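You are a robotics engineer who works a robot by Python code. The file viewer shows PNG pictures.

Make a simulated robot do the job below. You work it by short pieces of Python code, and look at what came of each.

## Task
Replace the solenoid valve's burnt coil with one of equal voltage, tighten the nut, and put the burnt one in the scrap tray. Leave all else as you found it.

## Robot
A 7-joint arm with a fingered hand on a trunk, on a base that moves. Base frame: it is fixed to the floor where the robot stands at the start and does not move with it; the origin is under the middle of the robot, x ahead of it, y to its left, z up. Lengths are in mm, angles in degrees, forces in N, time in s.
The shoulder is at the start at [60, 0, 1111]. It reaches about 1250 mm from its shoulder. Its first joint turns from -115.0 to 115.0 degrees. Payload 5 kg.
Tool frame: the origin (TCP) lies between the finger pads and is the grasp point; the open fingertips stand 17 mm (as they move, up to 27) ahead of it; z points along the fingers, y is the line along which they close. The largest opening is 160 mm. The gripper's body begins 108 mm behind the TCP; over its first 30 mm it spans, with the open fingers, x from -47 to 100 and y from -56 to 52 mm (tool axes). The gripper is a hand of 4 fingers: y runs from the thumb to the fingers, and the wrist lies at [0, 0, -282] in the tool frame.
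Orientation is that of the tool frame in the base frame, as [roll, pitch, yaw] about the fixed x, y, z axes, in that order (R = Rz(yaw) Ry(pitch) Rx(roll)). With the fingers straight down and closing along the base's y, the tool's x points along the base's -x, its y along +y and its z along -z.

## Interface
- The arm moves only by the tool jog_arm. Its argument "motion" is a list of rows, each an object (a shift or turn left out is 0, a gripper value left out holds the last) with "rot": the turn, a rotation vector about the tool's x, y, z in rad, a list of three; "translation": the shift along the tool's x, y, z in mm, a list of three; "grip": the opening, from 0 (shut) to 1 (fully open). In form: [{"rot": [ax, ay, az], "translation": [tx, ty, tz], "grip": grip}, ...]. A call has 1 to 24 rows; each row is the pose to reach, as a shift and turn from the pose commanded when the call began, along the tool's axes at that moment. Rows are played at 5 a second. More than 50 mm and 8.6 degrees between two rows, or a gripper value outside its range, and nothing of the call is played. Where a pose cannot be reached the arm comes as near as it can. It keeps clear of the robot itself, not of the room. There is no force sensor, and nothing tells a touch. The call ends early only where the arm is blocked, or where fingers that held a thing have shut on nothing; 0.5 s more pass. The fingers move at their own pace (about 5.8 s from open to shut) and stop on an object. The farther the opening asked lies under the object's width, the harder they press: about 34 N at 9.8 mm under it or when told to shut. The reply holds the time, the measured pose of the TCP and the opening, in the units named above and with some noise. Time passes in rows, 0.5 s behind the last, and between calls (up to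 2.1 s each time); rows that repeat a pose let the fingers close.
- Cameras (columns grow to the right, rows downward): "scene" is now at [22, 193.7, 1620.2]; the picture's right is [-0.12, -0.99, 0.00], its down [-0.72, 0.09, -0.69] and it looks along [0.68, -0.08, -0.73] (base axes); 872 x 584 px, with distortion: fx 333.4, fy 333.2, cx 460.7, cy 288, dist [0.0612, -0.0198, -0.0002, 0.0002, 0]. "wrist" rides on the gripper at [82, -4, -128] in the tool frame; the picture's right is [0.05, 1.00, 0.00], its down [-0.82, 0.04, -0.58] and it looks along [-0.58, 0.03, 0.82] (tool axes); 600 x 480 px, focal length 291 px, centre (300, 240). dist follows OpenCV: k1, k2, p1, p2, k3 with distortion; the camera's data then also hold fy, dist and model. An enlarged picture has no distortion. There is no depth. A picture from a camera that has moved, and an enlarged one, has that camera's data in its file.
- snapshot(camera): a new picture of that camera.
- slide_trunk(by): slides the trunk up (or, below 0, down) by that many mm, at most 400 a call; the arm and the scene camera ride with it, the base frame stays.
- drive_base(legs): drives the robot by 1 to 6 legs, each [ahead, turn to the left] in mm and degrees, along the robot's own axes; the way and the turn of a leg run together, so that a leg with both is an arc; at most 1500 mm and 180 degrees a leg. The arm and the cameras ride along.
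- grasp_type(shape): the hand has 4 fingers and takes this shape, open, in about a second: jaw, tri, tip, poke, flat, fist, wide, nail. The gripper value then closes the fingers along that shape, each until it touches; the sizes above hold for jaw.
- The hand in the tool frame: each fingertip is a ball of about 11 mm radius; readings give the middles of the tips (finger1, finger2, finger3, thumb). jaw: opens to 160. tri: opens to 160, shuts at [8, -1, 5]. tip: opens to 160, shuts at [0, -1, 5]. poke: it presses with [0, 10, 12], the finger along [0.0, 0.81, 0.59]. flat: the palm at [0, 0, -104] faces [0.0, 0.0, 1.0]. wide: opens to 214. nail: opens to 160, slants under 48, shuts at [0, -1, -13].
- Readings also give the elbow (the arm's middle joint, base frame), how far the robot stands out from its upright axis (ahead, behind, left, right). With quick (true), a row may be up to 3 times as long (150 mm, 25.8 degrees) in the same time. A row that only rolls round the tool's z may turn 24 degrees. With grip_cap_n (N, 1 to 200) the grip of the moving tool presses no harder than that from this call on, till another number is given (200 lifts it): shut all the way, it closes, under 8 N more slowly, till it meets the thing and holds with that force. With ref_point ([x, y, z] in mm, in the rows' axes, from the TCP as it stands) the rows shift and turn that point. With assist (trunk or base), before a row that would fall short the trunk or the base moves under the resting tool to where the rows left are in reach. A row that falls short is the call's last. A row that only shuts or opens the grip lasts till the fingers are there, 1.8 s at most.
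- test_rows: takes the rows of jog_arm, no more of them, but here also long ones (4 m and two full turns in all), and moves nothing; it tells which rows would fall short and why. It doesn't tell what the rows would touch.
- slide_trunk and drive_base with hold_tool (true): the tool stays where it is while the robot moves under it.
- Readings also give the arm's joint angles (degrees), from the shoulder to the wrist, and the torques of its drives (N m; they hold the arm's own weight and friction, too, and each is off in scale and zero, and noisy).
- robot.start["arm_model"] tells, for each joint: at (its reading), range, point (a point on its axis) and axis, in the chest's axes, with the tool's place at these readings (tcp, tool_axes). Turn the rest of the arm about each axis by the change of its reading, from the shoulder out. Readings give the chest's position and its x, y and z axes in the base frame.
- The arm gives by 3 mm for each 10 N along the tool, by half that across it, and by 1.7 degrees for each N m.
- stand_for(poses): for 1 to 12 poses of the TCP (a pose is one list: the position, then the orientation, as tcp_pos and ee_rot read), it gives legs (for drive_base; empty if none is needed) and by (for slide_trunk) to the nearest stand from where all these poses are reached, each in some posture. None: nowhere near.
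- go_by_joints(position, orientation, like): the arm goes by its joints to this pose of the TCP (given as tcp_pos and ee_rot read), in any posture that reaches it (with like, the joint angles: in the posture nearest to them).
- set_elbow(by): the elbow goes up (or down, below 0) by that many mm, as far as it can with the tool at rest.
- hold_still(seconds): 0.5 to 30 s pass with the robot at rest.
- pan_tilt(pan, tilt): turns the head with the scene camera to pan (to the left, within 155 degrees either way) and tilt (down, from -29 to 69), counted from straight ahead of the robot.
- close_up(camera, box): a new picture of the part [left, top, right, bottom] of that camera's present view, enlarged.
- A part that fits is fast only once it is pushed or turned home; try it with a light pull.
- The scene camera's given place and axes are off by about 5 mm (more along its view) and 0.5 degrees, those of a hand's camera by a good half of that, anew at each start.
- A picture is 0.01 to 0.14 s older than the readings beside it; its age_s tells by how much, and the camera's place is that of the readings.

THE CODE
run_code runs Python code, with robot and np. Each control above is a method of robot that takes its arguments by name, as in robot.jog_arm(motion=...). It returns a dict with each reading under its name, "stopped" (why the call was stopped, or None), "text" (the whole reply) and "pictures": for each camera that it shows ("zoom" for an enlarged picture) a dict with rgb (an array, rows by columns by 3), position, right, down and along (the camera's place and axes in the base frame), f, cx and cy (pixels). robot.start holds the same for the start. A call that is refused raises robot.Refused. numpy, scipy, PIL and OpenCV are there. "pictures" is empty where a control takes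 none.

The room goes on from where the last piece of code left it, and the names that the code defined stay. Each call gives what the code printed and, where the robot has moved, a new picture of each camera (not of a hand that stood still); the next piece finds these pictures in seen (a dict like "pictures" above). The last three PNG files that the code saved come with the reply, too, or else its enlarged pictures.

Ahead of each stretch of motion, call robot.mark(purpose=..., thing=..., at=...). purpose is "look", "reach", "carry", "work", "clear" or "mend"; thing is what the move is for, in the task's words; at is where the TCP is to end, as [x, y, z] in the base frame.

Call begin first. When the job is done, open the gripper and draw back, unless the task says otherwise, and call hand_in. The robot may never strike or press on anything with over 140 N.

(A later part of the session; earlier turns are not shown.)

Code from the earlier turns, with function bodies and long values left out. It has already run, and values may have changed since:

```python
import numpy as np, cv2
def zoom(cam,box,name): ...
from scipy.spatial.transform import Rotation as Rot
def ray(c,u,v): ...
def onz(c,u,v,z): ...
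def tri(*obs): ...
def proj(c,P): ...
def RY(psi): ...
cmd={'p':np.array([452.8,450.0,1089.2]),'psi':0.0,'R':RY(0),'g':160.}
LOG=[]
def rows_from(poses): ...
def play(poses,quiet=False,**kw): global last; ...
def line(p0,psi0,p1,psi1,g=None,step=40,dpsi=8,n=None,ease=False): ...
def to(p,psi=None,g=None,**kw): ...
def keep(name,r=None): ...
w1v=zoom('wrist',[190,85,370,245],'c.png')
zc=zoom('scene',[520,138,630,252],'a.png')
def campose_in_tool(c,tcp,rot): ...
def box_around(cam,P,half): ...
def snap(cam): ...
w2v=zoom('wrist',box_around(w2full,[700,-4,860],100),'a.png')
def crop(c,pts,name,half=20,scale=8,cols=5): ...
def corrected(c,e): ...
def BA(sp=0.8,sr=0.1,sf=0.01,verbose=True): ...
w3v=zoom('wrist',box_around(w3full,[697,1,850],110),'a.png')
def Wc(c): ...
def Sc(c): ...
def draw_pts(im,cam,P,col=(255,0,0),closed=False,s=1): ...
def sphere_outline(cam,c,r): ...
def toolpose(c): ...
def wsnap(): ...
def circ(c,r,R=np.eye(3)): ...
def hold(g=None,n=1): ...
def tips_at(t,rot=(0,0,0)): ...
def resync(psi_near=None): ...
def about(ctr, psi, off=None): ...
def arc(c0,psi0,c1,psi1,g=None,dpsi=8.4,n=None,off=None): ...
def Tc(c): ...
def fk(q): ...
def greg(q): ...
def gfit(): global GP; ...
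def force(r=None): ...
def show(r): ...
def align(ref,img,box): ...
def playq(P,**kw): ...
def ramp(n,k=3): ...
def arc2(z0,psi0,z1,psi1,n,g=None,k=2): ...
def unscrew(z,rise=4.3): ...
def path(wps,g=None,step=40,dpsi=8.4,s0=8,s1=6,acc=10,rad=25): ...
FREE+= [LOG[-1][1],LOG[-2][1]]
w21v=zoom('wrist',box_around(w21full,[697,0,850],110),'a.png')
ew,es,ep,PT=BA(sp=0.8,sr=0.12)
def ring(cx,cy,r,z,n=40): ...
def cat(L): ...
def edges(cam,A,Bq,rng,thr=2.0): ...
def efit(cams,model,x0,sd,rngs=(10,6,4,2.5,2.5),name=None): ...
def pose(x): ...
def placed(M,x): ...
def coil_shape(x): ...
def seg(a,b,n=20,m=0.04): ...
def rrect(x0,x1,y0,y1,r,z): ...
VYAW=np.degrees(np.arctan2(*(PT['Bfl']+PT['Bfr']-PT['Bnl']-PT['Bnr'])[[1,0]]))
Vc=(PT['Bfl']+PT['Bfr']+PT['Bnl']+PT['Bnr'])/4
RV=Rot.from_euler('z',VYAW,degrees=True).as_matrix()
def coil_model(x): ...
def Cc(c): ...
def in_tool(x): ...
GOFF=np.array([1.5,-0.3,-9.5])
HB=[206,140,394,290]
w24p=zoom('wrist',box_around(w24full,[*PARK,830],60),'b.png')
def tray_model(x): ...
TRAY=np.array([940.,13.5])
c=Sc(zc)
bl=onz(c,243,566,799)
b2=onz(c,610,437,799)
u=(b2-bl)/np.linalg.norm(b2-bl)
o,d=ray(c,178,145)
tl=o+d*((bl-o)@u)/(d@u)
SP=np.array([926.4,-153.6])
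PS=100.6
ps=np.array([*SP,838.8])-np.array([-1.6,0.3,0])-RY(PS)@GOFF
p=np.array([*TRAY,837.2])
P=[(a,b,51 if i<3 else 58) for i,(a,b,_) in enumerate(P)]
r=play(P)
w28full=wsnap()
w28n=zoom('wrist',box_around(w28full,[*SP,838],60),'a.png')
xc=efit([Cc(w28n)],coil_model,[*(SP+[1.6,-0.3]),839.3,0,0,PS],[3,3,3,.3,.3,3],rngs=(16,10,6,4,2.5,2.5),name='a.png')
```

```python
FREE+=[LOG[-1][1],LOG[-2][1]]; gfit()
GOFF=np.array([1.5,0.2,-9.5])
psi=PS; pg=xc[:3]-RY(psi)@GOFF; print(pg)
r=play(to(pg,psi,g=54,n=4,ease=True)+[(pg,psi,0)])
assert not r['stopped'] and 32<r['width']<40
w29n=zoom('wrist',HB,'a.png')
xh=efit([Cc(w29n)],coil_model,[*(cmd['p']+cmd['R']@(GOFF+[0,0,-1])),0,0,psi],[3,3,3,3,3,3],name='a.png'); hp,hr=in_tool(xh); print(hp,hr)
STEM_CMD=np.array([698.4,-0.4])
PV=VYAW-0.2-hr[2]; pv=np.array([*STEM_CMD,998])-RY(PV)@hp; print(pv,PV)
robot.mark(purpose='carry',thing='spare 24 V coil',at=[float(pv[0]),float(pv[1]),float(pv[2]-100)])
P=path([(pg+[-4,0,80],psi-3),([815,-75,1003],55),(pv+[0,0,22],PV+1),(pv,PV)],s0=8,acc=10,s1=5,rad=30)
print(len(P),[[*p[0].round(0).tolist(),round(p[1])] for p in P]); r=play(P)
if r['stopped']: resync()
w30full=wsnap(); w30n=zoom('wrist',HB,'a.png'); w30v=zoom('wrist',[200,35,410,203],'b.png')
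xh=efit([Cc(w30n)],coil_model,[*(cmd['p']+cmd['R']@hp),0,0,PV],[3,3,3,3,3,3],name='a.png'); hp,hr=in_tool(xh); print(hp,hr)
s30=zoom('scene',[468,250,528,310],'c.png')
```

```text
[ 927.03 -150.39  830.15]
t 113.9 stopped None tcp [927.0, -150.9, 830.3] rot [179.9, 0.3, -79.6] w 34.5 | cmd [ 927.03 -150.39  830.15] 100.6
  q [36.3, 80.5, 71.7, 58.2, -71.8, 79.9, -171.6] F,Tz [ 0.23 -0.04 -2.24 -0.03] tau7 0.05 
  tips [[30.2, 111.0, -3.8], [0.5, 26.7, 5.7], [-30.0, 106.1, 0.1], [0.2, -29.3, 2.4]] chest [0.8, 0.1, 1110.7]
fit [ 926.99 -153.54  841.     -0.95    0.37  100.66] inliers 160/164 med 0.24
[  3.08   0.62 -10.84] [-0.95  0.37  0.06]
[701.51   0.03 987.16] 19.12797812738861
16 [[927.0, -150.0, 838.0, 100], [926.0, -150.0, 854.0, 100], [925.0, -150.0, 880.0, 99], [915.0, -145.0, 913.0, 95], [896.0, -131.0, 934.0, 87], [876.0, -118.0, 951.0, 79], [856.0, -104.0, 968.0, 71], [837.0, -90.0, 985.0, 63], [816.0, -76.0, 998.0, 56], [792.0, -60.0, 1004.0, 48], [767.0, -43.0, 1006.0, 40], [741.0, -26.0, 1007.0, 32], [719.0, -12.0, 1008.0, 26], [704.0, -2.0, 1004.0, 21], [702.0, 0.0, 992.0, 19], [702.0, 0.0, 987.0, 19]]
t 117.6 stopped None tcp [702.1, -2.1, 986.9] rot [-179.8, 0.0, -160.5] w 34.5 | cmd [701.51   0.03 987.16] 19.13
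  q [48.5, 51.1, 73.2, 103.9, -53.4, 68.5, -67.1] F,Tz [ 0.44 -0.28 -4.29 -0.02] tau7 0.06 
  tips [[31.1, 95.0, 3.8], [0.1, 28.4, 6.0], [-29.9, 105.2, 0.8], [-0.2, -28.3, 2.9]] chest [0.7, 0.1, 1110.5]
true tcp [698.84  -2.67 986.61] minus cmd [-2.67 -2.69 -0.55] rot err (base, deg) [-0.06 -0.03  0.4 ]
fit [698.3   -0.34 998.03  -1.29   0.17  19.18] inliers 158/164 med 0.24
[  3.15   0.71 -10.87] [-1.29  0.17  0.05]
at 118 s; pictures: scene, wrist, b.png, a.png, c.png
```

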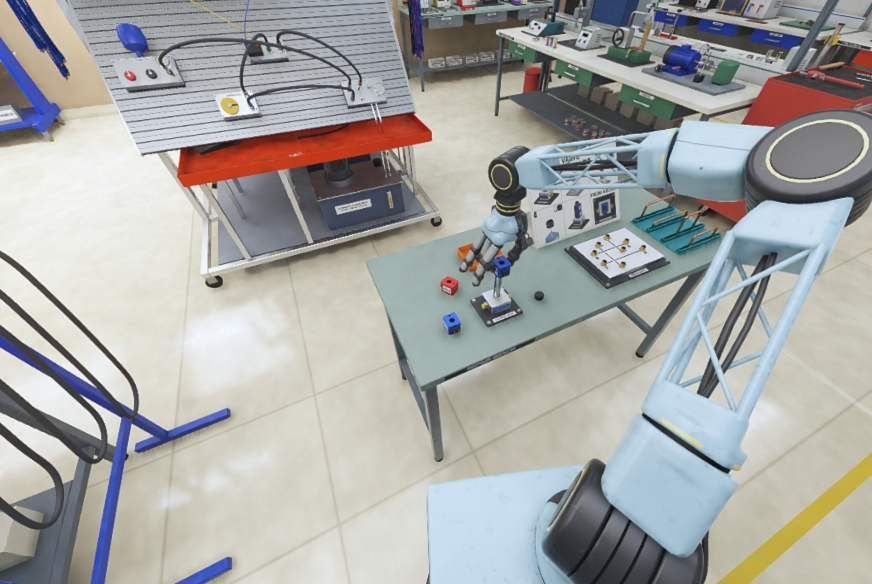

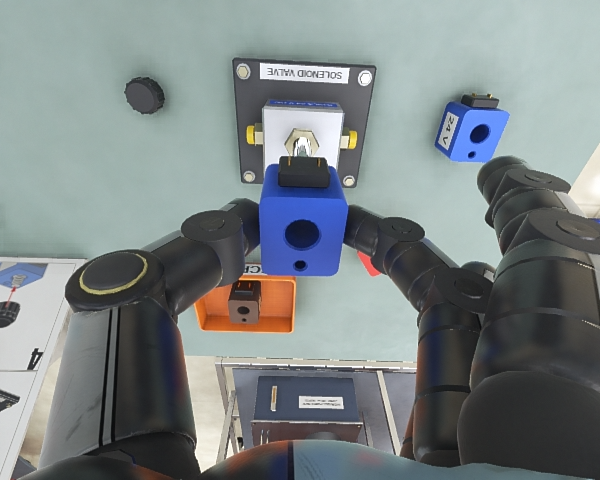

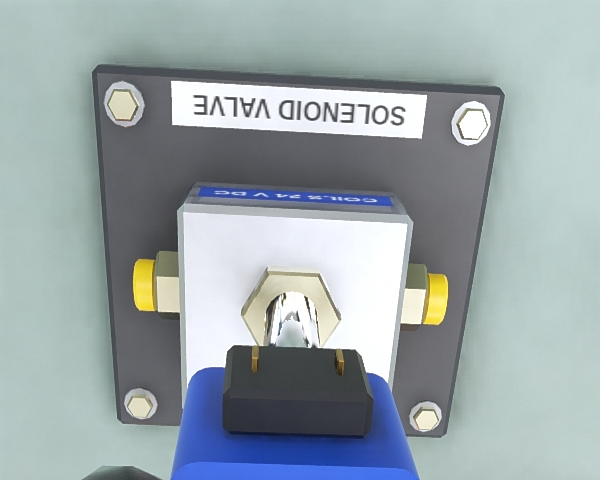

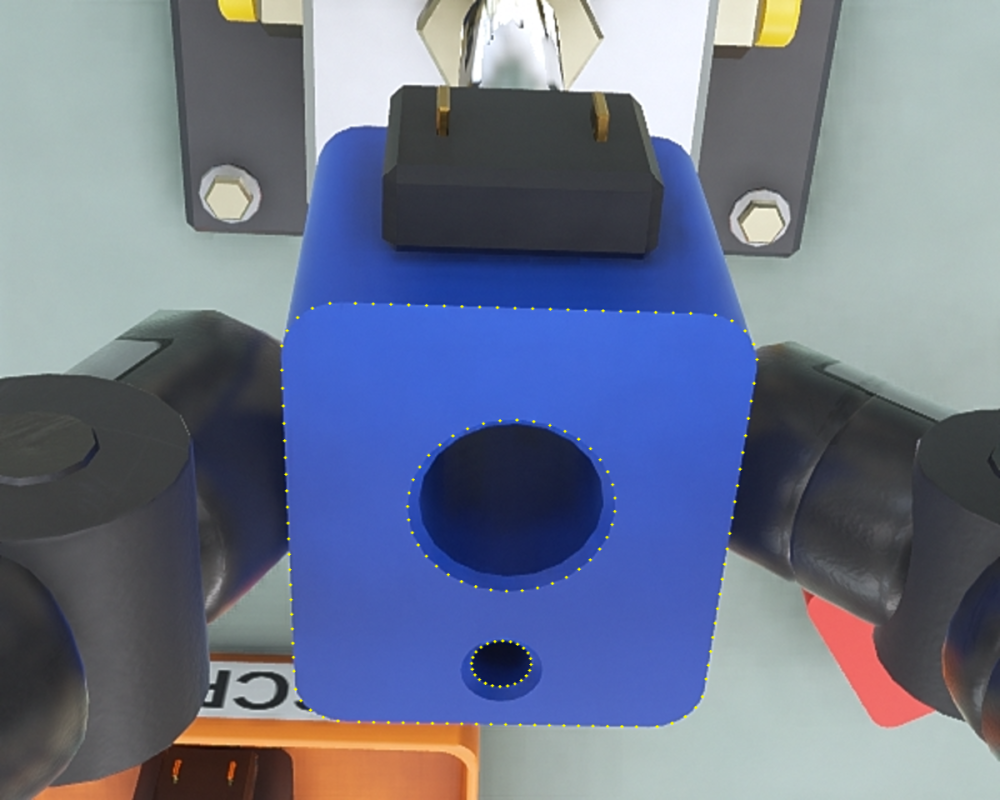

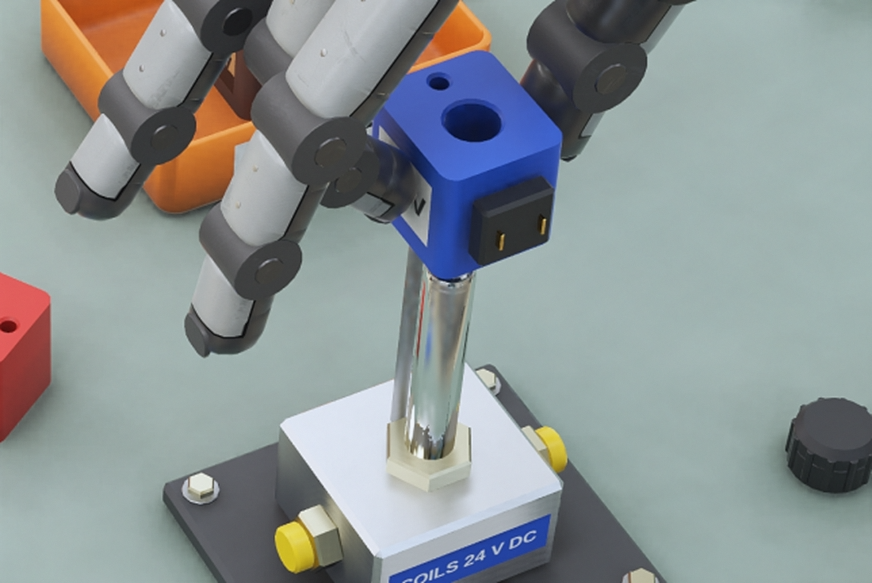

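```python
def valve_shape(x):
    r,zw=x[6],x[7]; L=[ring(sx*50.17,sy*55.2,r,zw,24) for sx in(-1,1) for sy in(-1,1)]
    zl=809.62-947.5
    L+=[seg([-45.05,-40.2,zl],[-45.05,40.2,zl],30),seg([-57.23,-40.2,zl],[-57.23,40.2,zl],30),seg([-45.05,40.2,zl],[-57.23,40.2,zl],10,.1),seg([-45.05,-40.24,zl],[-57.23,-40.24,zl],10,.1)]
    return placed(cat(L),x)
def Wp(c,k):
    e=ew.copy(); e[:6]+=ep[k]; return corrected(c,e)
xv0=efit([Wp(w21v,'w21'),Wp(w3v,'w3'),Wp(w2v,'w2'),Wp(w1v,'w1')],valve_shape,[*Vc[:2],947.5,0,0,VYAW,6,810.5-947.5],[.01]*6+[2,2],rngs=(6,4,2.5,2.5))
def valve_model(x): return valve_shape([*x,*xv0[6:]])
def valve_in_cmd(v,full,name=None):
    p,R=toolpose(full); dR=cmd['R']@R.T
    s=cmd['p']+dR@(np.array([*Vc[:2],947.5])-p); e=Rot.from_matrix(dR@RV).as_euler('xyz',degrees=True)
    print('by camera reading',s,e)
    return efit([Cc(v)],valve_model,[*s,*e],[2,2,2,.06,.06,1],rngs=(8,6,4,2.5,2.5),name=name)
xv=valve_in_cmd(w30v,w30full,'a.png')
def rel(xv,xh):
    pv,Rv=pose(xv);ph,Rh=pose(xh)
    print('coil top in valve frame',Rv.T@(ph-pv),'bottom',Rv.T@(ph+Rh@[0,0,-40]-pv),'pin hole',Rv.T@(ph+Rh@[19,0,-40]-pv),'angles',Rot.from_matrix(Rv.T@Rh).as_euler('xyz',degrees=True))
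rel(xv,xh)
s30v=zoom('scene',[468,266,528,330],'t.png')
xvs=efit([Sc(s30v)],valve_model,[*Vc[:2],947.5,0,0,VYAW],[2,2,.01,.01,.01,.01],rngs=(6,4,2.5))
xcs=efit([Sc(s30)],coil_model,[*onz(Sc(s30),472,121,997.3),-1,0,19.4],[3,3,.01,.1,.1,2],rngs=(6,4,2.5),name='b.png'); rel(xvs,xcs)
```

```text
fit [ 697.      0.18  947.5     0.03    0.01   19.39    6.2  -137.21] inliers 614/704 med 0.13
by camera reading [699.67   2.92 948.05] [ 0.07  0.01 18.98]
fit [699.54   1.24 947.79   0.07  -0.01  19.07] inliers 176/176 med 0.02
coil top in valve frame [-1.68 -1.03 50.24] bottom [-1.8  -1.97 10.25] pin hole [17.2  -1.94 10.19] angles [-1.35  0.17  0.11]
fit [696.98   0.19 947.5   -0.    -0.    19.38] inliers 159/176 med 0.04
fit [695.5   -0.53 997.3   -1.26   0.05  19.58] inliers 153/164 med 0.12
coil top in valve frame [-1.63 -0.19 49.8 ] bottom [-1.67 -1.07  9.81] pin hole [17.33 -1.    9.79] angles [-1.26  0.05  0.2 ]
at 118 s; pictures: a.png, t.png, b.png
```

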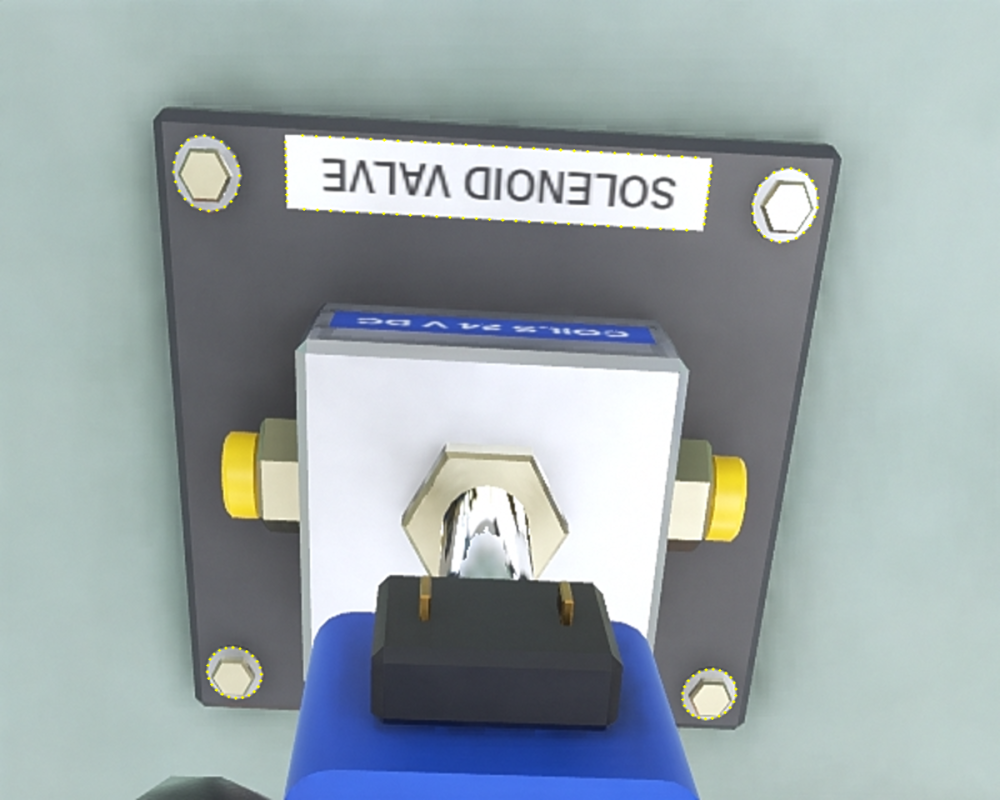

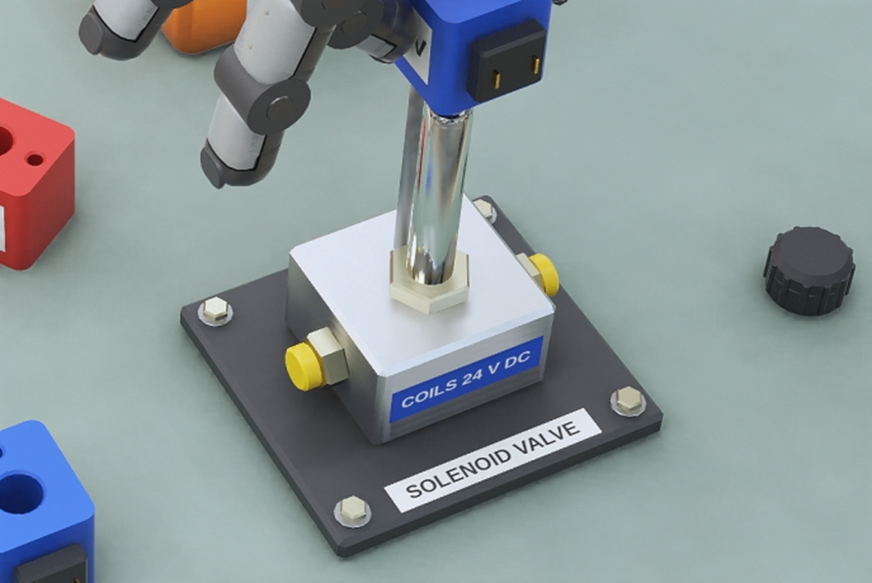

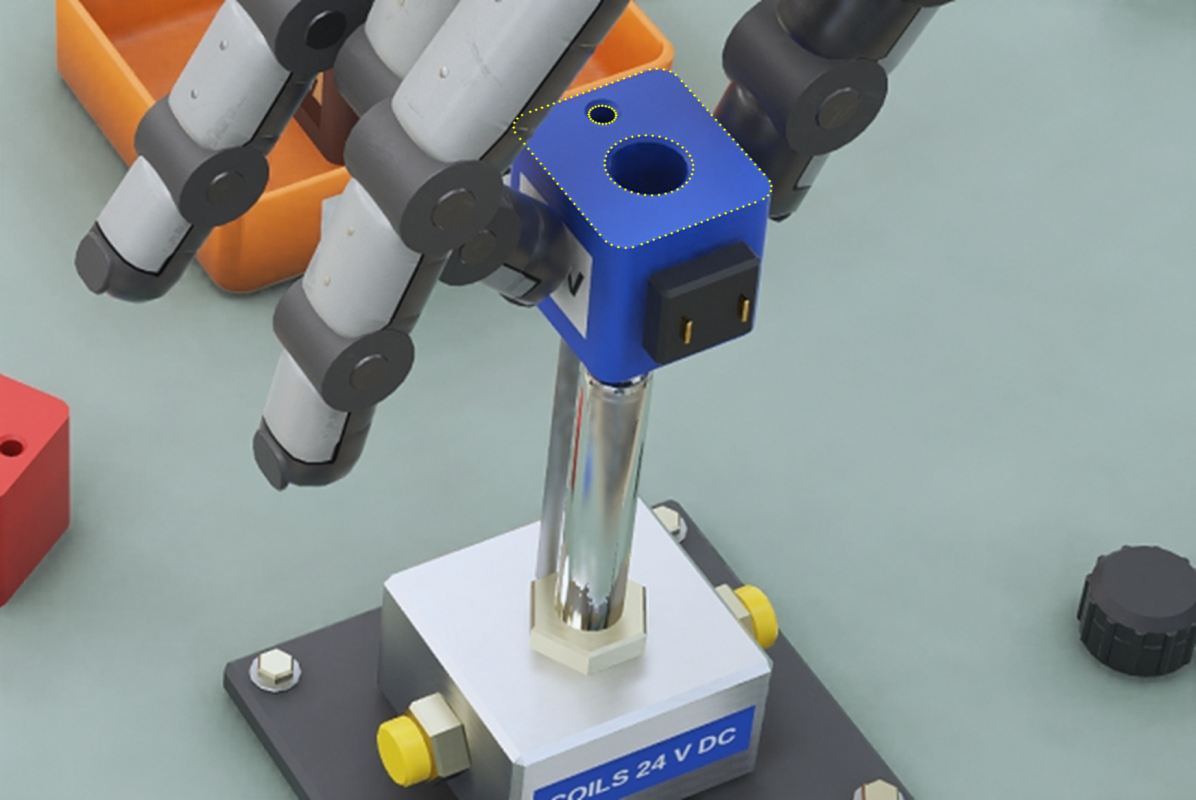

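```python
def down(dzs,g=None): return [(cmd['p']+[0,0,-d],cmd['psi'],g,cmd['R']) for d in dzs]
def aligned(xh,dxy,drot):
    ph,Rh=pose(xh); bot=ph+Rh@[0,0,-40]; dR=Rot.from_rotvec(RV@np.radians(drot)).as_matrix()
    return bot+RV@[*dxy,0]+dR@(cmd['p']-bot), dR@cmd['R']
F0=force()[2]
p1,R1=aligned(xh,[1.7,1.55],[1.0,-0.1,-0.15]); s1=cmd['psi']-0.15
r=play([(p1+[0,0,-d],s1,None,R1) for d in (4,10,16,21,24,27)])
assert not r['stopped'] and force()[2]-F0<6
r=play(down([3,6,9]))
assert not r['stopped'] and force()[2]-F0<6
r=play(down([6,15,27,39,50,58,62]))
_=wsnap(); w31n=zoom('wrist',HB,'a.png'); s31=zoom('scene',[468,266,528,330],'b.png')
```

```text
t 119.2 stopped None tcp [702.9, 0.2, 959.8] rot [179.0, -0.1, -161.0] w 34.5 | cmd [702.73   1.55 960.16] 18.98
  q [47.9, 53.2, 71.9, 104.4, -54.8, 66.8, -66.0] F,Tz [-0.05 -1.67 -3.92  0.04] tau7 0.12 
  tips [[31.1, 95.0, 3.8], [0.0, 26.9, 5.7], [-29.9, 105.2, 0.8], [0.6, -29.2, 2.9]] chest [0.6, 0.1, 1110.9]
t 120.8 stopped None tcp [702.7, 0.2, 951.8] rot [179.0, -0.1, -161.0] w 34.5 | cmd [702.73   1.55 951.16] 18.98
  q [47.5, 53.6, 71.2, 104.6, -55.4, 66.1, -65.7] F,Tz [-0.89 -2.58 -4.18  0.06] tau7 0.14 
  tips [[31.1, 95.0, 3.8], [0.0, 26.9, 5.7], [-29.9, 105.2, 0.8], [0.6, -29.2, 2.9]] chest [0.6, 0.1, 1110.9]
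t 122.6 stopped None tcp [702.8, 0.0, 889.5] rot [179.0, -0.2, -161.0] w 34.5 | cmd [702.73   1.55 889.16] 18.98
  q [45.5, 56.9, 66.7, 106.1, -59.7, 61.7, -63.3] F,Tz [-1.33 -4.98 -2.61  0.02] tau7 0.1 
  tips [[31.1, 95.0, 3.8], [0.0, 26.9, 5.7], [-29.7, 105.4, -0.2], [0.6, -29.2, 2.9]] chest [0.3, 0.1, 1110.4]
true tcp [699.48   1.38 889.29] minus cmd [-3.25 -0.17  0.13] rot err (base, deg) [-0.21  0.25  0.02]
at 123 s; pictures: scene, wrist, a.png, b.png
```

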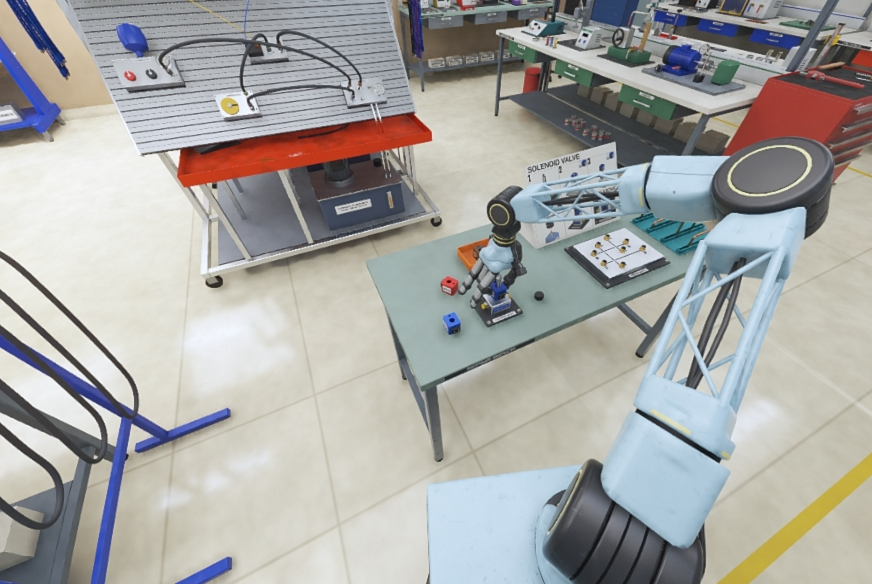

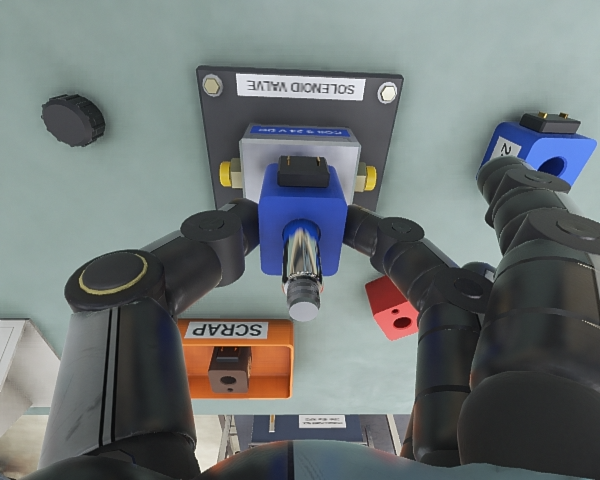

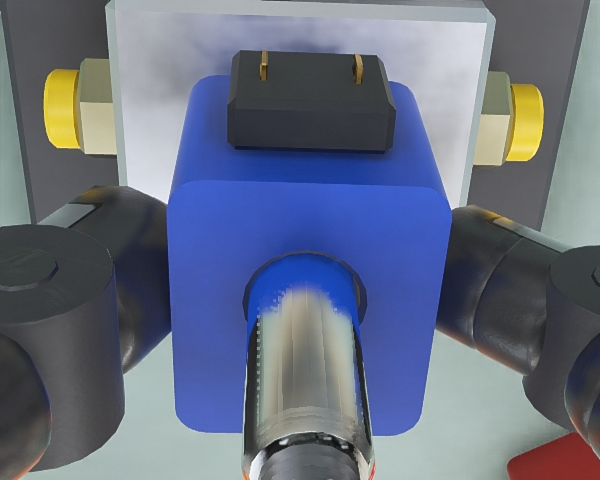

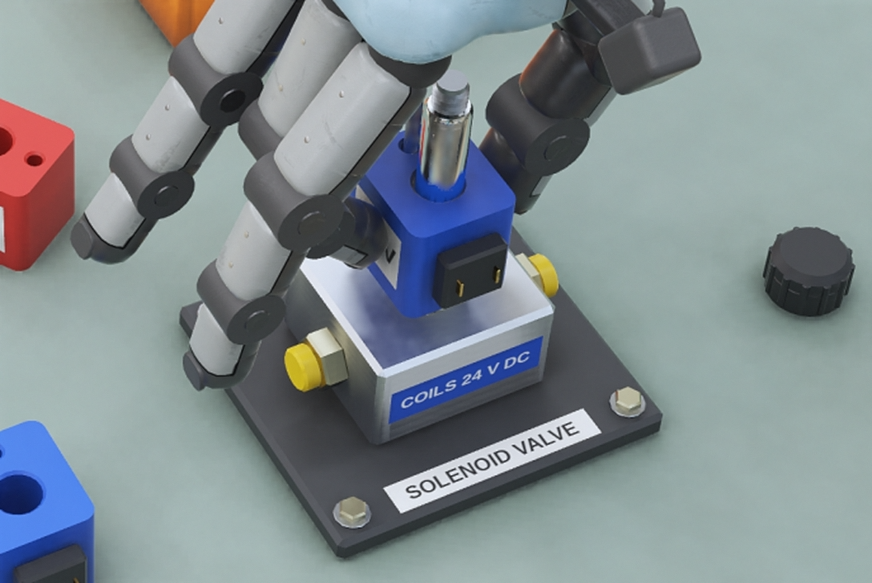

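```python
robot.mark(purpose='work',thing='spare 24 V coil',at=[float(v) for v in cmd['p']+[-0.3,-1.2,-6]])
r=play([(cmd['p']+[-0.3,-1.2,-d],cmd['psi'],None,cmd['R']) for d in (3,6)])
w32full=wsnap(); w32v=zoom('wrist',[185,45,425,237],'a.png'); w32n=zoom('wrist',HB,'a.png'); s32=zoom('scene',[468,266,528,330],'b.png')
xv=valve_in_cmd(w32v,w32full)
xh=efit([Cc(w32n)],coil_model,[*(cmd['p']+cmd['R']@hp),0,0,PV],[3,3,3,3,3,3],name='a.png'); rel(xv,xh)
xp=efit([Wc(w24p)],coil_model,[631.5,149,839,0,0,19.5],[3,3,3,.2,.2,3],rngs=(14,10,6,4,2.5))
```

```text
t 123.3 stopped None tcp [701.6, 0.4, 887.2] rot [179.0, 0.0, -161.0] w 34.8 | cmd [702.43   0.35 883.16] 18.98
  q [45.7, 57.6, 67.0, 106.1, -60.5, 61.9, -62.9] F,Tz [-0.84 -1.88  7.99 -0.01] tau7 0.06 
  tips [[31.1, 95.0, 3.8], [0.3, 28.3, 5.6], [-29.7, 105.4, -0.2], [-0.3, -28.3, 3.5]] chest [1.0, -0.0, 1111.9]
true tcp [700.08   0.91 886.27] minus cmd [-2.34  0.56  3.11] rot err (base, deg) [-0.12  0.15  0.05]
by camera reading [699.19  -0.52 944.38] [ 0.07 -0.18 19.33]
fit [699.42  -0.87 943.83   0.06  -0.18  19.43] inliers 134/176 med 0.02
fit [699.27  -0.35 894.37   0.05  -0.04  19.13] inliers 127/164 med 0.24
coil top in valve frame [ -0.13   0.49 -49.46] bottom [ -0.23   0.48 -89.46] pin hole [ 18.77   0.38 -89.51] angles [-0.02  0.14 -0.3 ]
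fit [630.85 149.2  839.87  -0.08   0.    19.69] inliers 157/164 med 0.03
at 123 s; pictures: scene, wrist, b.png, a.png
```

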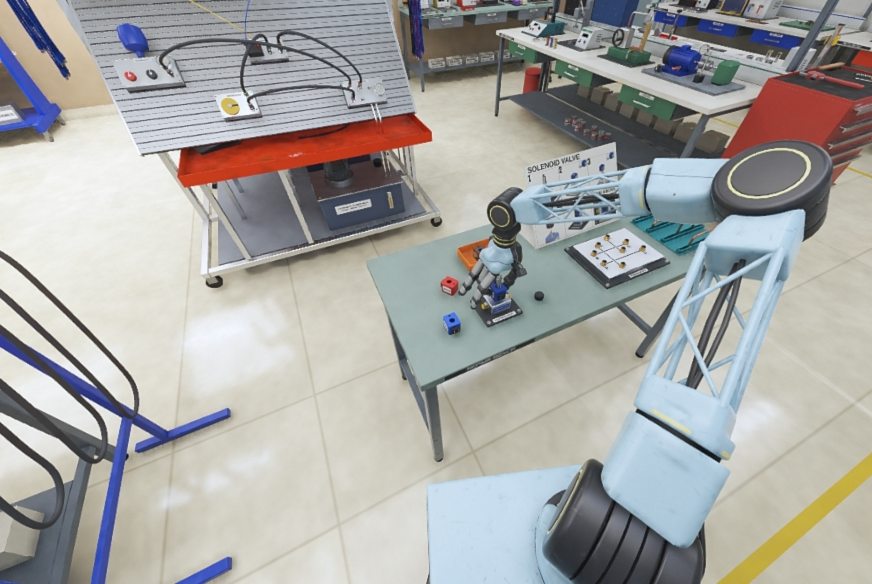

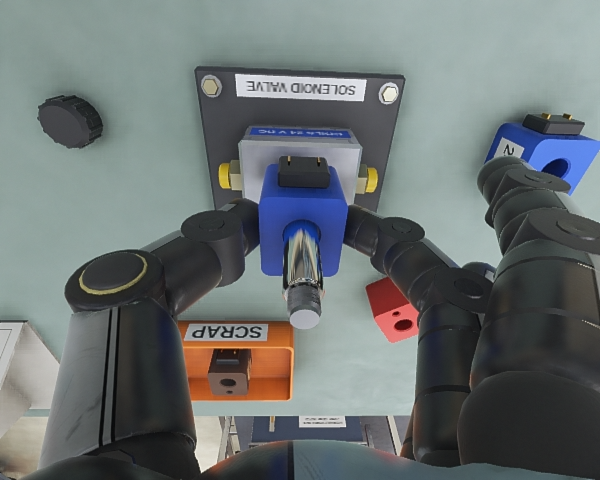

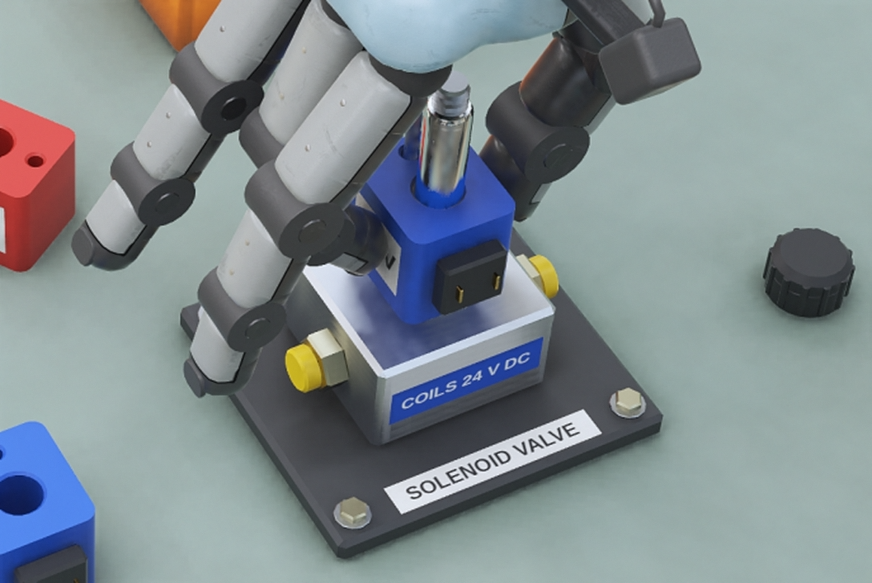

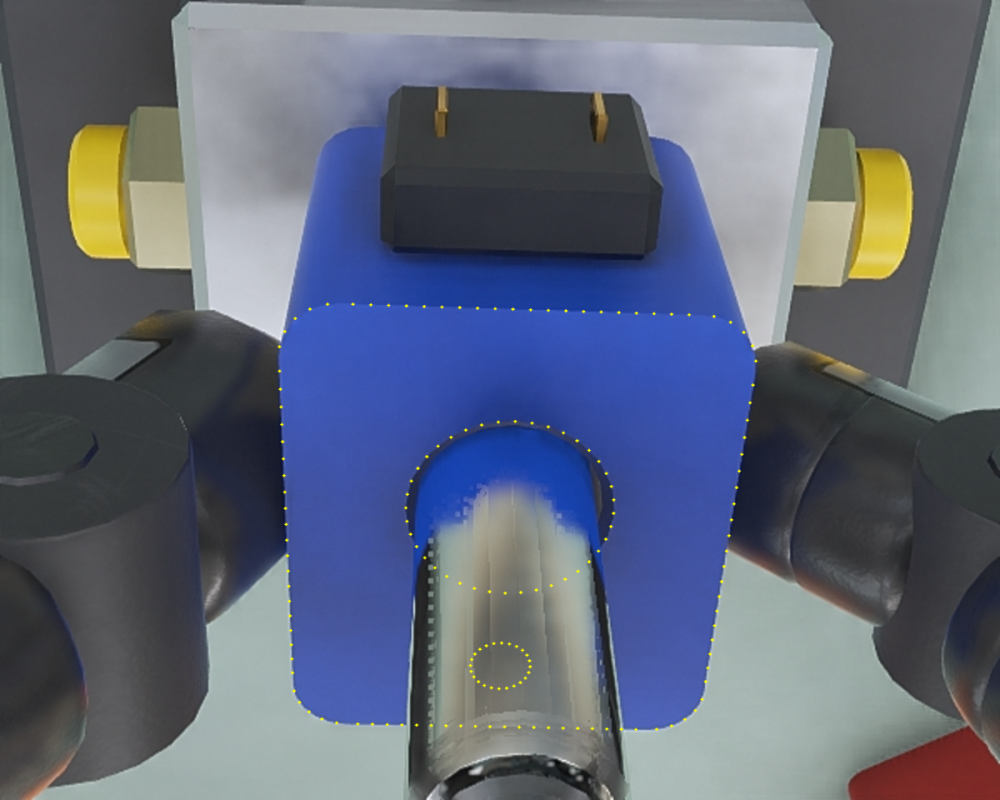

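```python
robot.mark(purpose='clear',thing='spare 24 V coil',at=[float(v) for v in cmd['p']+[0,0,3.5]])
p=cmd['p']+[0,0,3.5]
r=play([(p,cmd['psi'],None,cmd['R']),(p,cmd['psi'],56,cmd['R'])],quiet=True)
robot.mark(purpose='reach',thing='upper good coil',at=[634.,148.,830.])
P=path([(p+[0,0,108],19.3),([634.5,149,990],19.6),([634.5,149,878],19.6)],g=58,s0=10,acc=10,s1=10,rad=22)
print(len(P)); r=play(P); FREE.append(LOG[-1][1]); gfit()
w33full=wsnap(); w33n=zoom('wrist',box_around(w33full,[631,149,838],60),'a.png')
xc=efit([Cc(w33n)],coil_model,[633,148.5,839.5,0,0,19.6],[3,3,3,.3,.3,3],rngs=(20,14,10,6,4,2.5,2.5),name='a.png'); print(in_tool(xc))
s33=zoom('scene',[468,266,528,330],'b.png')
```

```text
13
t 128.3 stopped None tcp [636.2, 150.3, 877.2] rot [179.9, -0.1, -160.4] w 58.1 | cmd [634.5 149.  878. ] 19.6
  q [33.0, 53.8, 65.7, 113.9, -61.0, 57.2, -45.6] F,Tz [ 0.32 -0.28 -2.29 -0.04] tau7 0.04 
  tips [[29.6, 125.1, -15.1], [0.5, 39.4, 6.0], [-30.0, 123.3, -12.7], [-0.2, -41.1, 3.9]] chest [1.2, 0.3, 1111.4]
true tcp [633.67 150.45 877.36] minus cmd [-0.83  1.45 -0.64] rot err (base, deg) [0.09 0.14 0.07]
fit [631.61 146.79 841.48  -0.06  -0.06  19.7 ] inliers 164/164 med 0.01
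(array([ 3.46, -1.11, 36.52]), array([-0.06, -0.06,  0.1 ]))
at 128 s; pictures: scene, wrist, a.png, b.png
```

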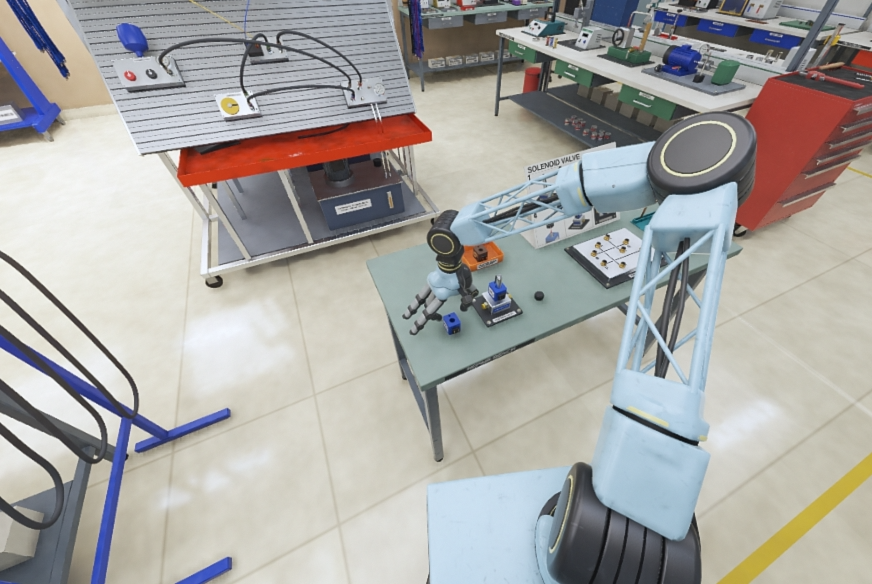

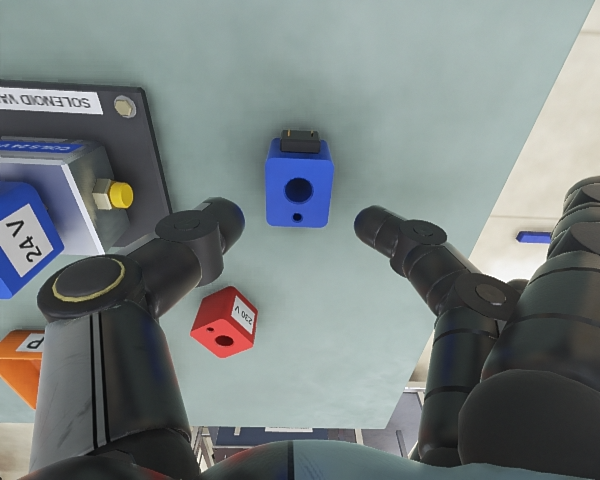

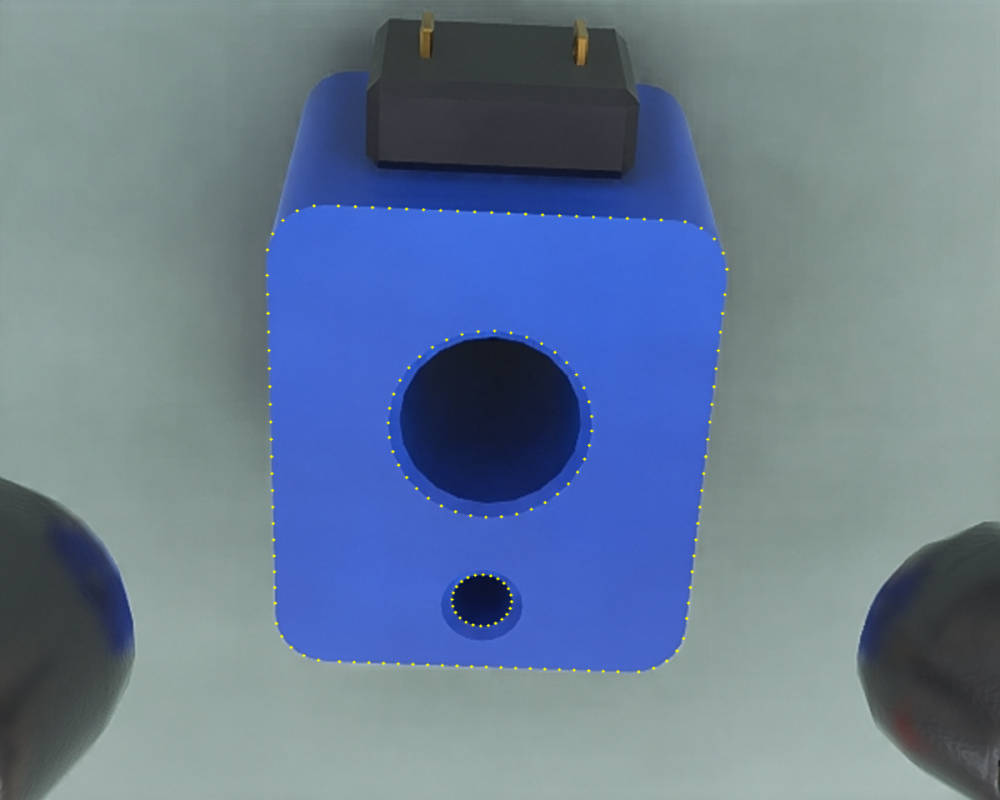

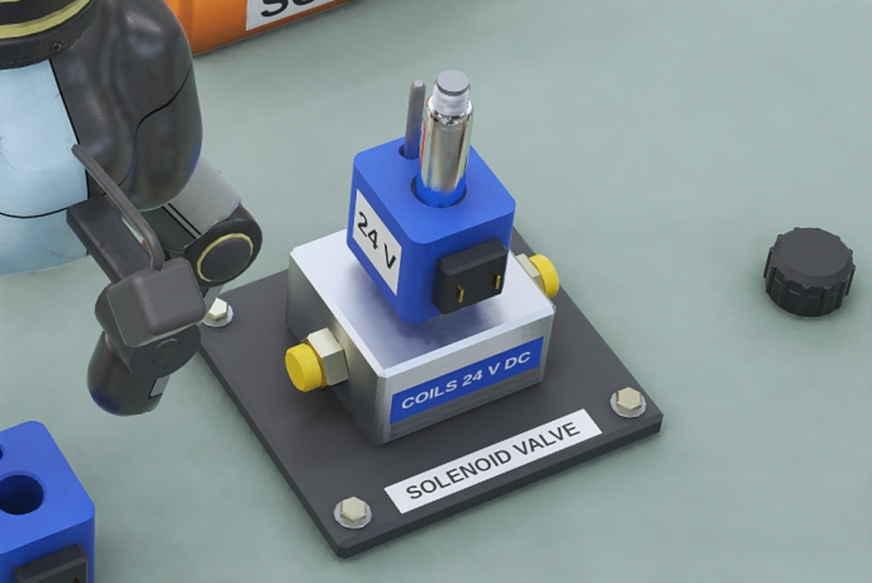

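```python
psi=xc[5]; pg=xc[:3]-RY(psi)@GOFF; print(pg)
r=play(to(pg,psi,g=54,n=4,ease=True)+[(pg,psi,0)])
assert not r['stopped'] and 32<r['width']<40
w34n=zoom('wrist',HB,'a.png')
xh=efit([Cc(w34n)],coil_model,[*(cmd['p']+cmd['R']@(GOFF+[0,0,-1])),0,0,psi],[3,3,3,3,3,3],rngs=(16,10,6,4,2.5,2.5)); hp,hr=in_tool(xh); print(hp,hr)
STEM_CMD=np.array([699.4,0.0])
PV=VYAW-0.2-hr[2]; pv=np.array([*STEM_CMD,998])-RY(PV)@hp; print(pv,PV)
robot.mark(purpose='carry',thing='upper good coil',at=[float(pv[0]),float(pv[1]),float(pv[2]-60)])
P=path([([pg[0],pg[1],1000],psi),(pv+[0,0,24],PV),(pv,PV)],s0=8,acc=10,s1=5,rad=35)
print(len(P),[[*p[0].round(0).tolist(),round(p[1])] for p in P]); r=play(P)
if r['stopped']: resync()
w35full=wsnap(); w35n=zoom('wrist',HB,'a.png'); w35v=zoom('wrist',[200,35,410,203],'a.png')
xv=valve_in_cmd(w35v,w35full)
xh=efit([Cc(w35n)],coil_model,[*(cmd['p']+cmd['R']@hp),0,0,PV],[3,3,3,3,3,3],name='a.png'); hp,hr=in_tool(xh); print(hp,hr); rel(xv,xh)
s35v=zoom('scene',[468,266,528,330],'b.png'); s35=zoom('scene',[468,250,528,310],'b.png')
xvs=efit([Sc(s35v)],valve_model,[*Vc[:2],947.5,0,0,VYAW],[2,2,.01,.01,.01,.01],rngs=(6,4,2.5))
xcs=efit([Sc(s35)],coil_model,[*(xvs[:3]+xh[:3]-xv[:3]-[0,0,0.45]),*xh[3:]],[3,3,.01,.1,.1,2],rngs=(8,6,4,2.5),name='b.png'); rel(xvs,xcs)
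```

```text
[633.09 147.11 831.98]
t 131.6 stopped None tcp [632.5, 147.5, 832.2] rot [179.9, -0.1, -160.4] w 33.9 | cmd [633.09 147.11 831.98] 19.7
  q [31.2, 56.5, 61.8, 114.6, -65.2, 54.0, -43.0] F,Tz [ 0.13 -0.18 -4.35 -0.02] tau7 0.05 
  tips [[30.0, 100.4, 2.5], [-0.4, 28.4, 6.0], [-29.6, 98.4, 3.2], [0.3, -27.9, 4.3]] chest [-0.4, 0.6, 1111.6]
fit [632.61 147.91 841.27  -0.74   0.05  19.77] inliers 156/164 med 0.24
[ 0.19  0.91 -9.3 ] [-0.74  0.05  0.07]
[699.88  -0.8  988.7 ] 19.1126503846358
13 [[633.0, 147.0, 839.0, 20], [633.0, 147.0, 855.0, 20], [633.0, 147.0, 881.0, 20], [633.0, 147.0, 915.0, 20], [633.0, 147.0, 951.0, 20], [635.0, 143.0, 986.0, 20], [648.0, 115.0, 1003.0, 20], [662.0, 82.0, 1006.0, 19], [677.0, 49.0, 1008.0, 19], [690.0, 21.0, 1011.0, 19], [699.0, 1.0, 1006.0, 19], [700.0, -1.0, 993.0, 19], [700.0, -1.0, 989.0, 19]]
t 134.7 stopped None tcp [698.9, -0.9, 989.3] rot [-179.9, -0.1, -160.8] w 33.9 | cmd [699.88  -0.8  988.7 ] 19.11
  q [48.8, 51.1, 73.9, 104.1, -53.3, 68.9, -66.8] F,Tz [ 0.28 -0.   -4.62  0.02] tau7 0.09 
  tips [[30.0, 100.4, 2.5], [-0.4, 28.4, 6.0], [-29.6, 98.4, 3.2], [0.3, -27.9, 4.3]] chest [-0.2, -0.3, 1109.7]
true tcp [696.61   1.04 987.97] minus cmd [-3.27  1.84 -0.73] rot err (base, deg) [-0.02  0.17  0.2 ]
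by camera reading [700.39  -1.65 948.23] [-0.03 -0.16 19.18]
fit [700.27  -0.31 947.32  -0.03  -0.17  19.22] inliers 176/176 med 0.01
fit [699.36   0.03 998.07  -0.92   0.07  19.14] inliers 153/164 med 0.22
[ 0.22  0.95 -9.36] [-0.92  0.07  0.03]
coil top in valve frame [-0.6   0.58 50.75] bottom [-0.76 -0.04 10.76] pin hole [18.24 -0.06 10.68] angles [-0.89  0.23 -0.08]
fit [696.93   0.45 947.5   -0.     0.    19.38] inliers 153/176 med 0.22
fit [695.7    1.3  997.8   -0.92   0.13  19.27] inliers 152/164 med 0.05
coil top in valve frame [-0.88  1.21 50.3 ] bottom [-0.97  0.57 10.31] pin hole [18.03  0.53 10.26] angles [-0.92  0.13 -0.12]
at 135 s; pictures: scene, wrist, a.png, b.png
```

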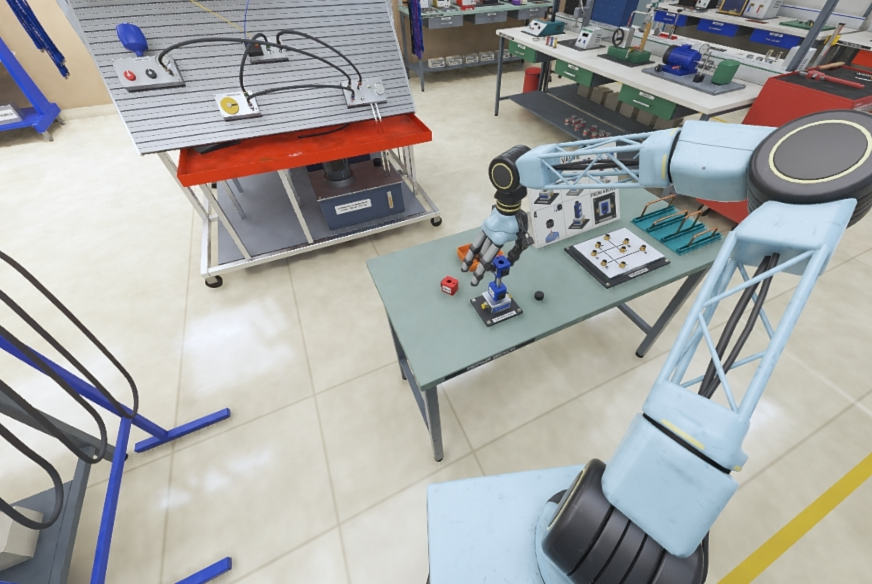

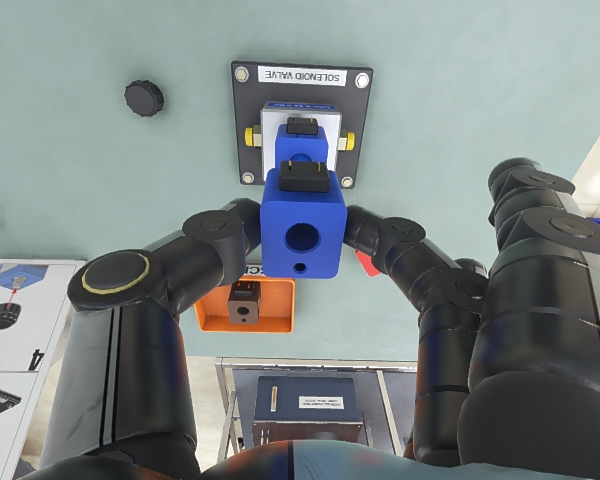

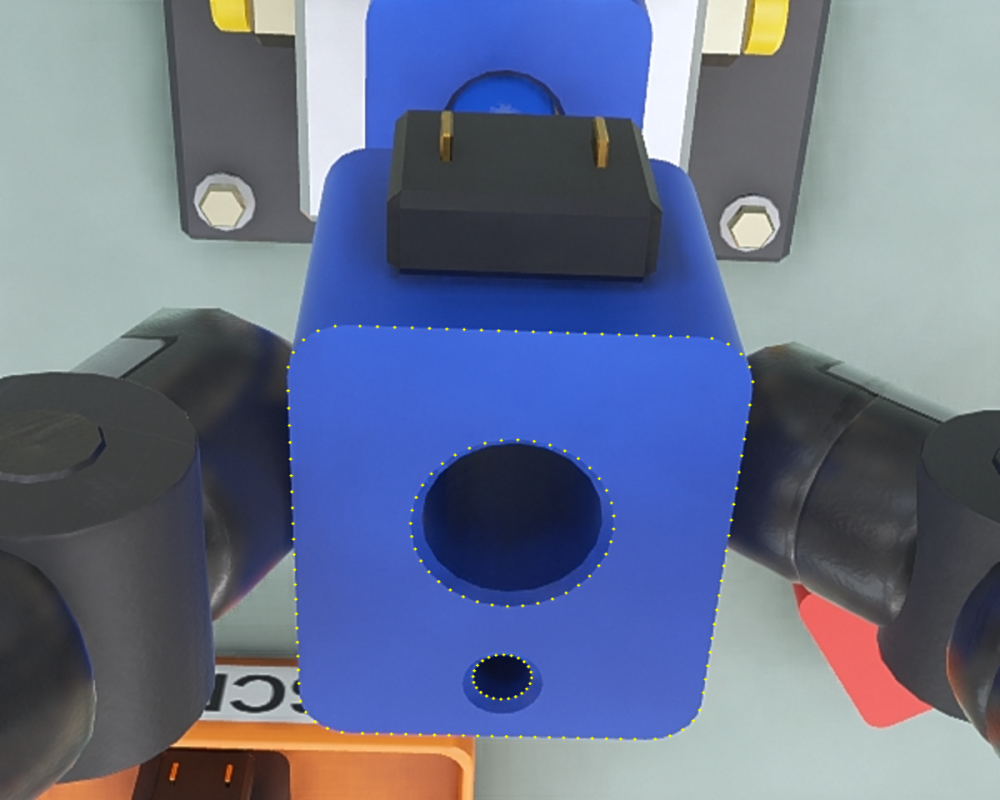

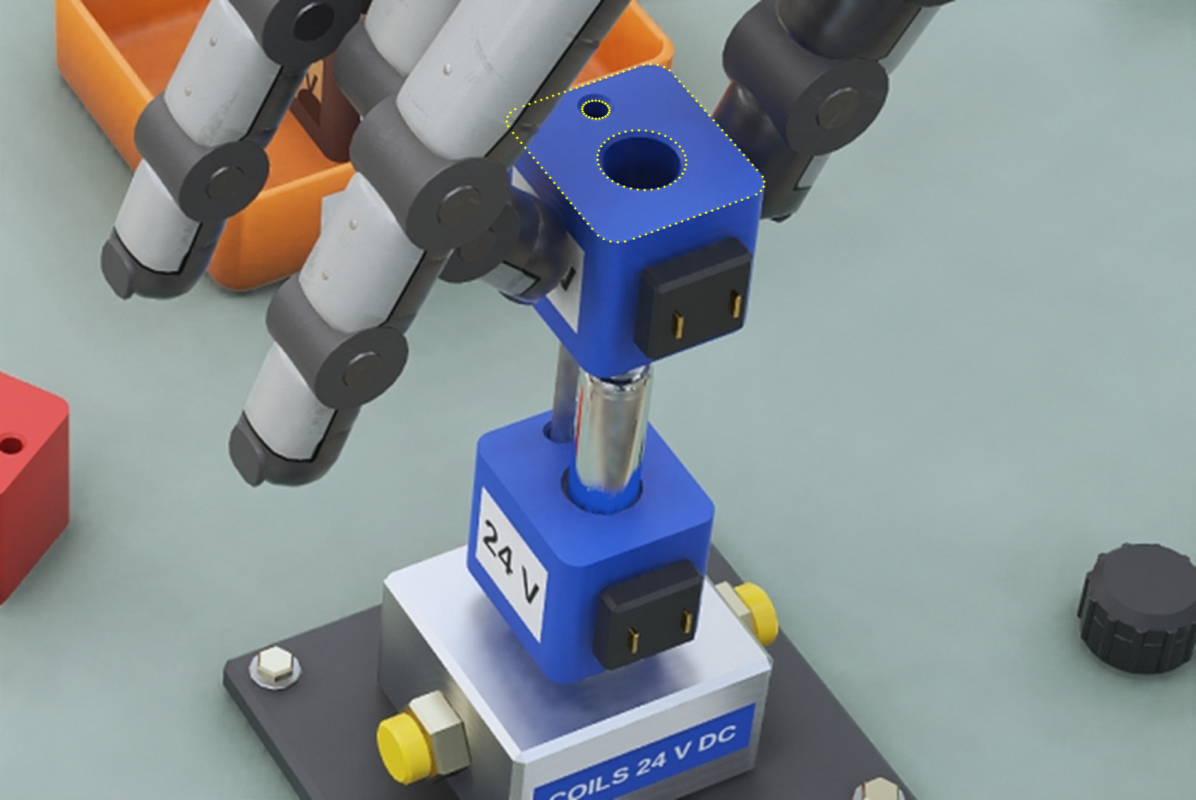

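```python
F0=force()[2]
p1,R1=aligned(xh,[0.6,-0.6],[0.8,-0.15,0.1]); s1=cmd['psi']+0.1
r=play([(p1+[0,0,-d],s1,None,R1) for d in (4,10,16,21,25,29,33)])
assert not r['stopped'] and force()[2]-F0<6
robot.mark(purpose='work',thing='upper good coil',at=[float(v) for v in cmd['p']+[0,0,-30]])
r=play(down([5,12,19,24,27.5,30]))
w36full=wsnap(); w36v=zoom('wrist',[190,35,420,219],'a.png'); w36n=zoom('wrist',HB,'a.png'); s36=zoom('scene',[468,266,528,330],'b.png')
xv=valve_in_cmd(w36v,w36full)
xh=efit([Cc(w36n)],coil_model,[*(cmd['p']+cmd['R']@hp),0,0,PV],[3,3,3,3,3,3],name='a.png'); rel(xv,xh)
```

```text
t 136.6 stopped None tcp [700.0, -1.2, 955.9] rot [179.4, 0.1, -160.9] w 34.1 | cmd [700.71  -1.6  955.7 ] 19.21
  q [48.1, 52.8, 71.5, 105.1, -55.0, 65.9, -66.2] F,Tz [-2.01 -0.04 -3.18 -0.  ] tau7 0.05 
  tips [[30.0, 100.4, 2.5], [-0.4, 28.4, 6.0], [-29.6, 98.4, 3.2], [0.3, -27.9, 4.3]] chest [-0.5, -0.3, 1109.7]
t 138.0 stopped None tcp [700.6, -1.5, 929.7] rot [179.4, 0.2, -160.7] w 34.5 | cmd [700.71  -1.6  925.7 ] 19.21
  q [47.3, 54.7, 69.8, 105.9, -57.4, 64.1, -64.9] F,Tz [-3.85  0.16  5.51  0.07] tau7 0.14 
  tips [[30.0, 100.4, 2.5], [-0.4, 28.4, 6.0], [-29.6, 98.4, 3.2], [0.3, -27.9, 4.3]] chest [-1.2, 0.9, 1110.4]
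true tcp [697.24  -0.45 928.15] minus cmd [-3.47  1.15  2.45] rot err (base, deg) [-0.09 -0.17  0.16]
by camera reading [700.53  -1.   945.05] [ 0.14  0.13 19.22]
fit [700.33  -0.61 944.64   0.14   0.12  19.25] inliers 158/176 med 0.02
fit [700.04  -0.66 935.33   0.02   0.11  19.28] inliers 156/164 med 0.03
coil top in valve frame [-0.27  0.02 -9.3 ] bottom [ -0.27  -0.06 -49.3 ] pin hole [ 18.73  -0.06 -49.3 ] angles [-0.13 -0.01  0.03]
at 138 s; pictures: scene, wrist, b.png, a.png
```

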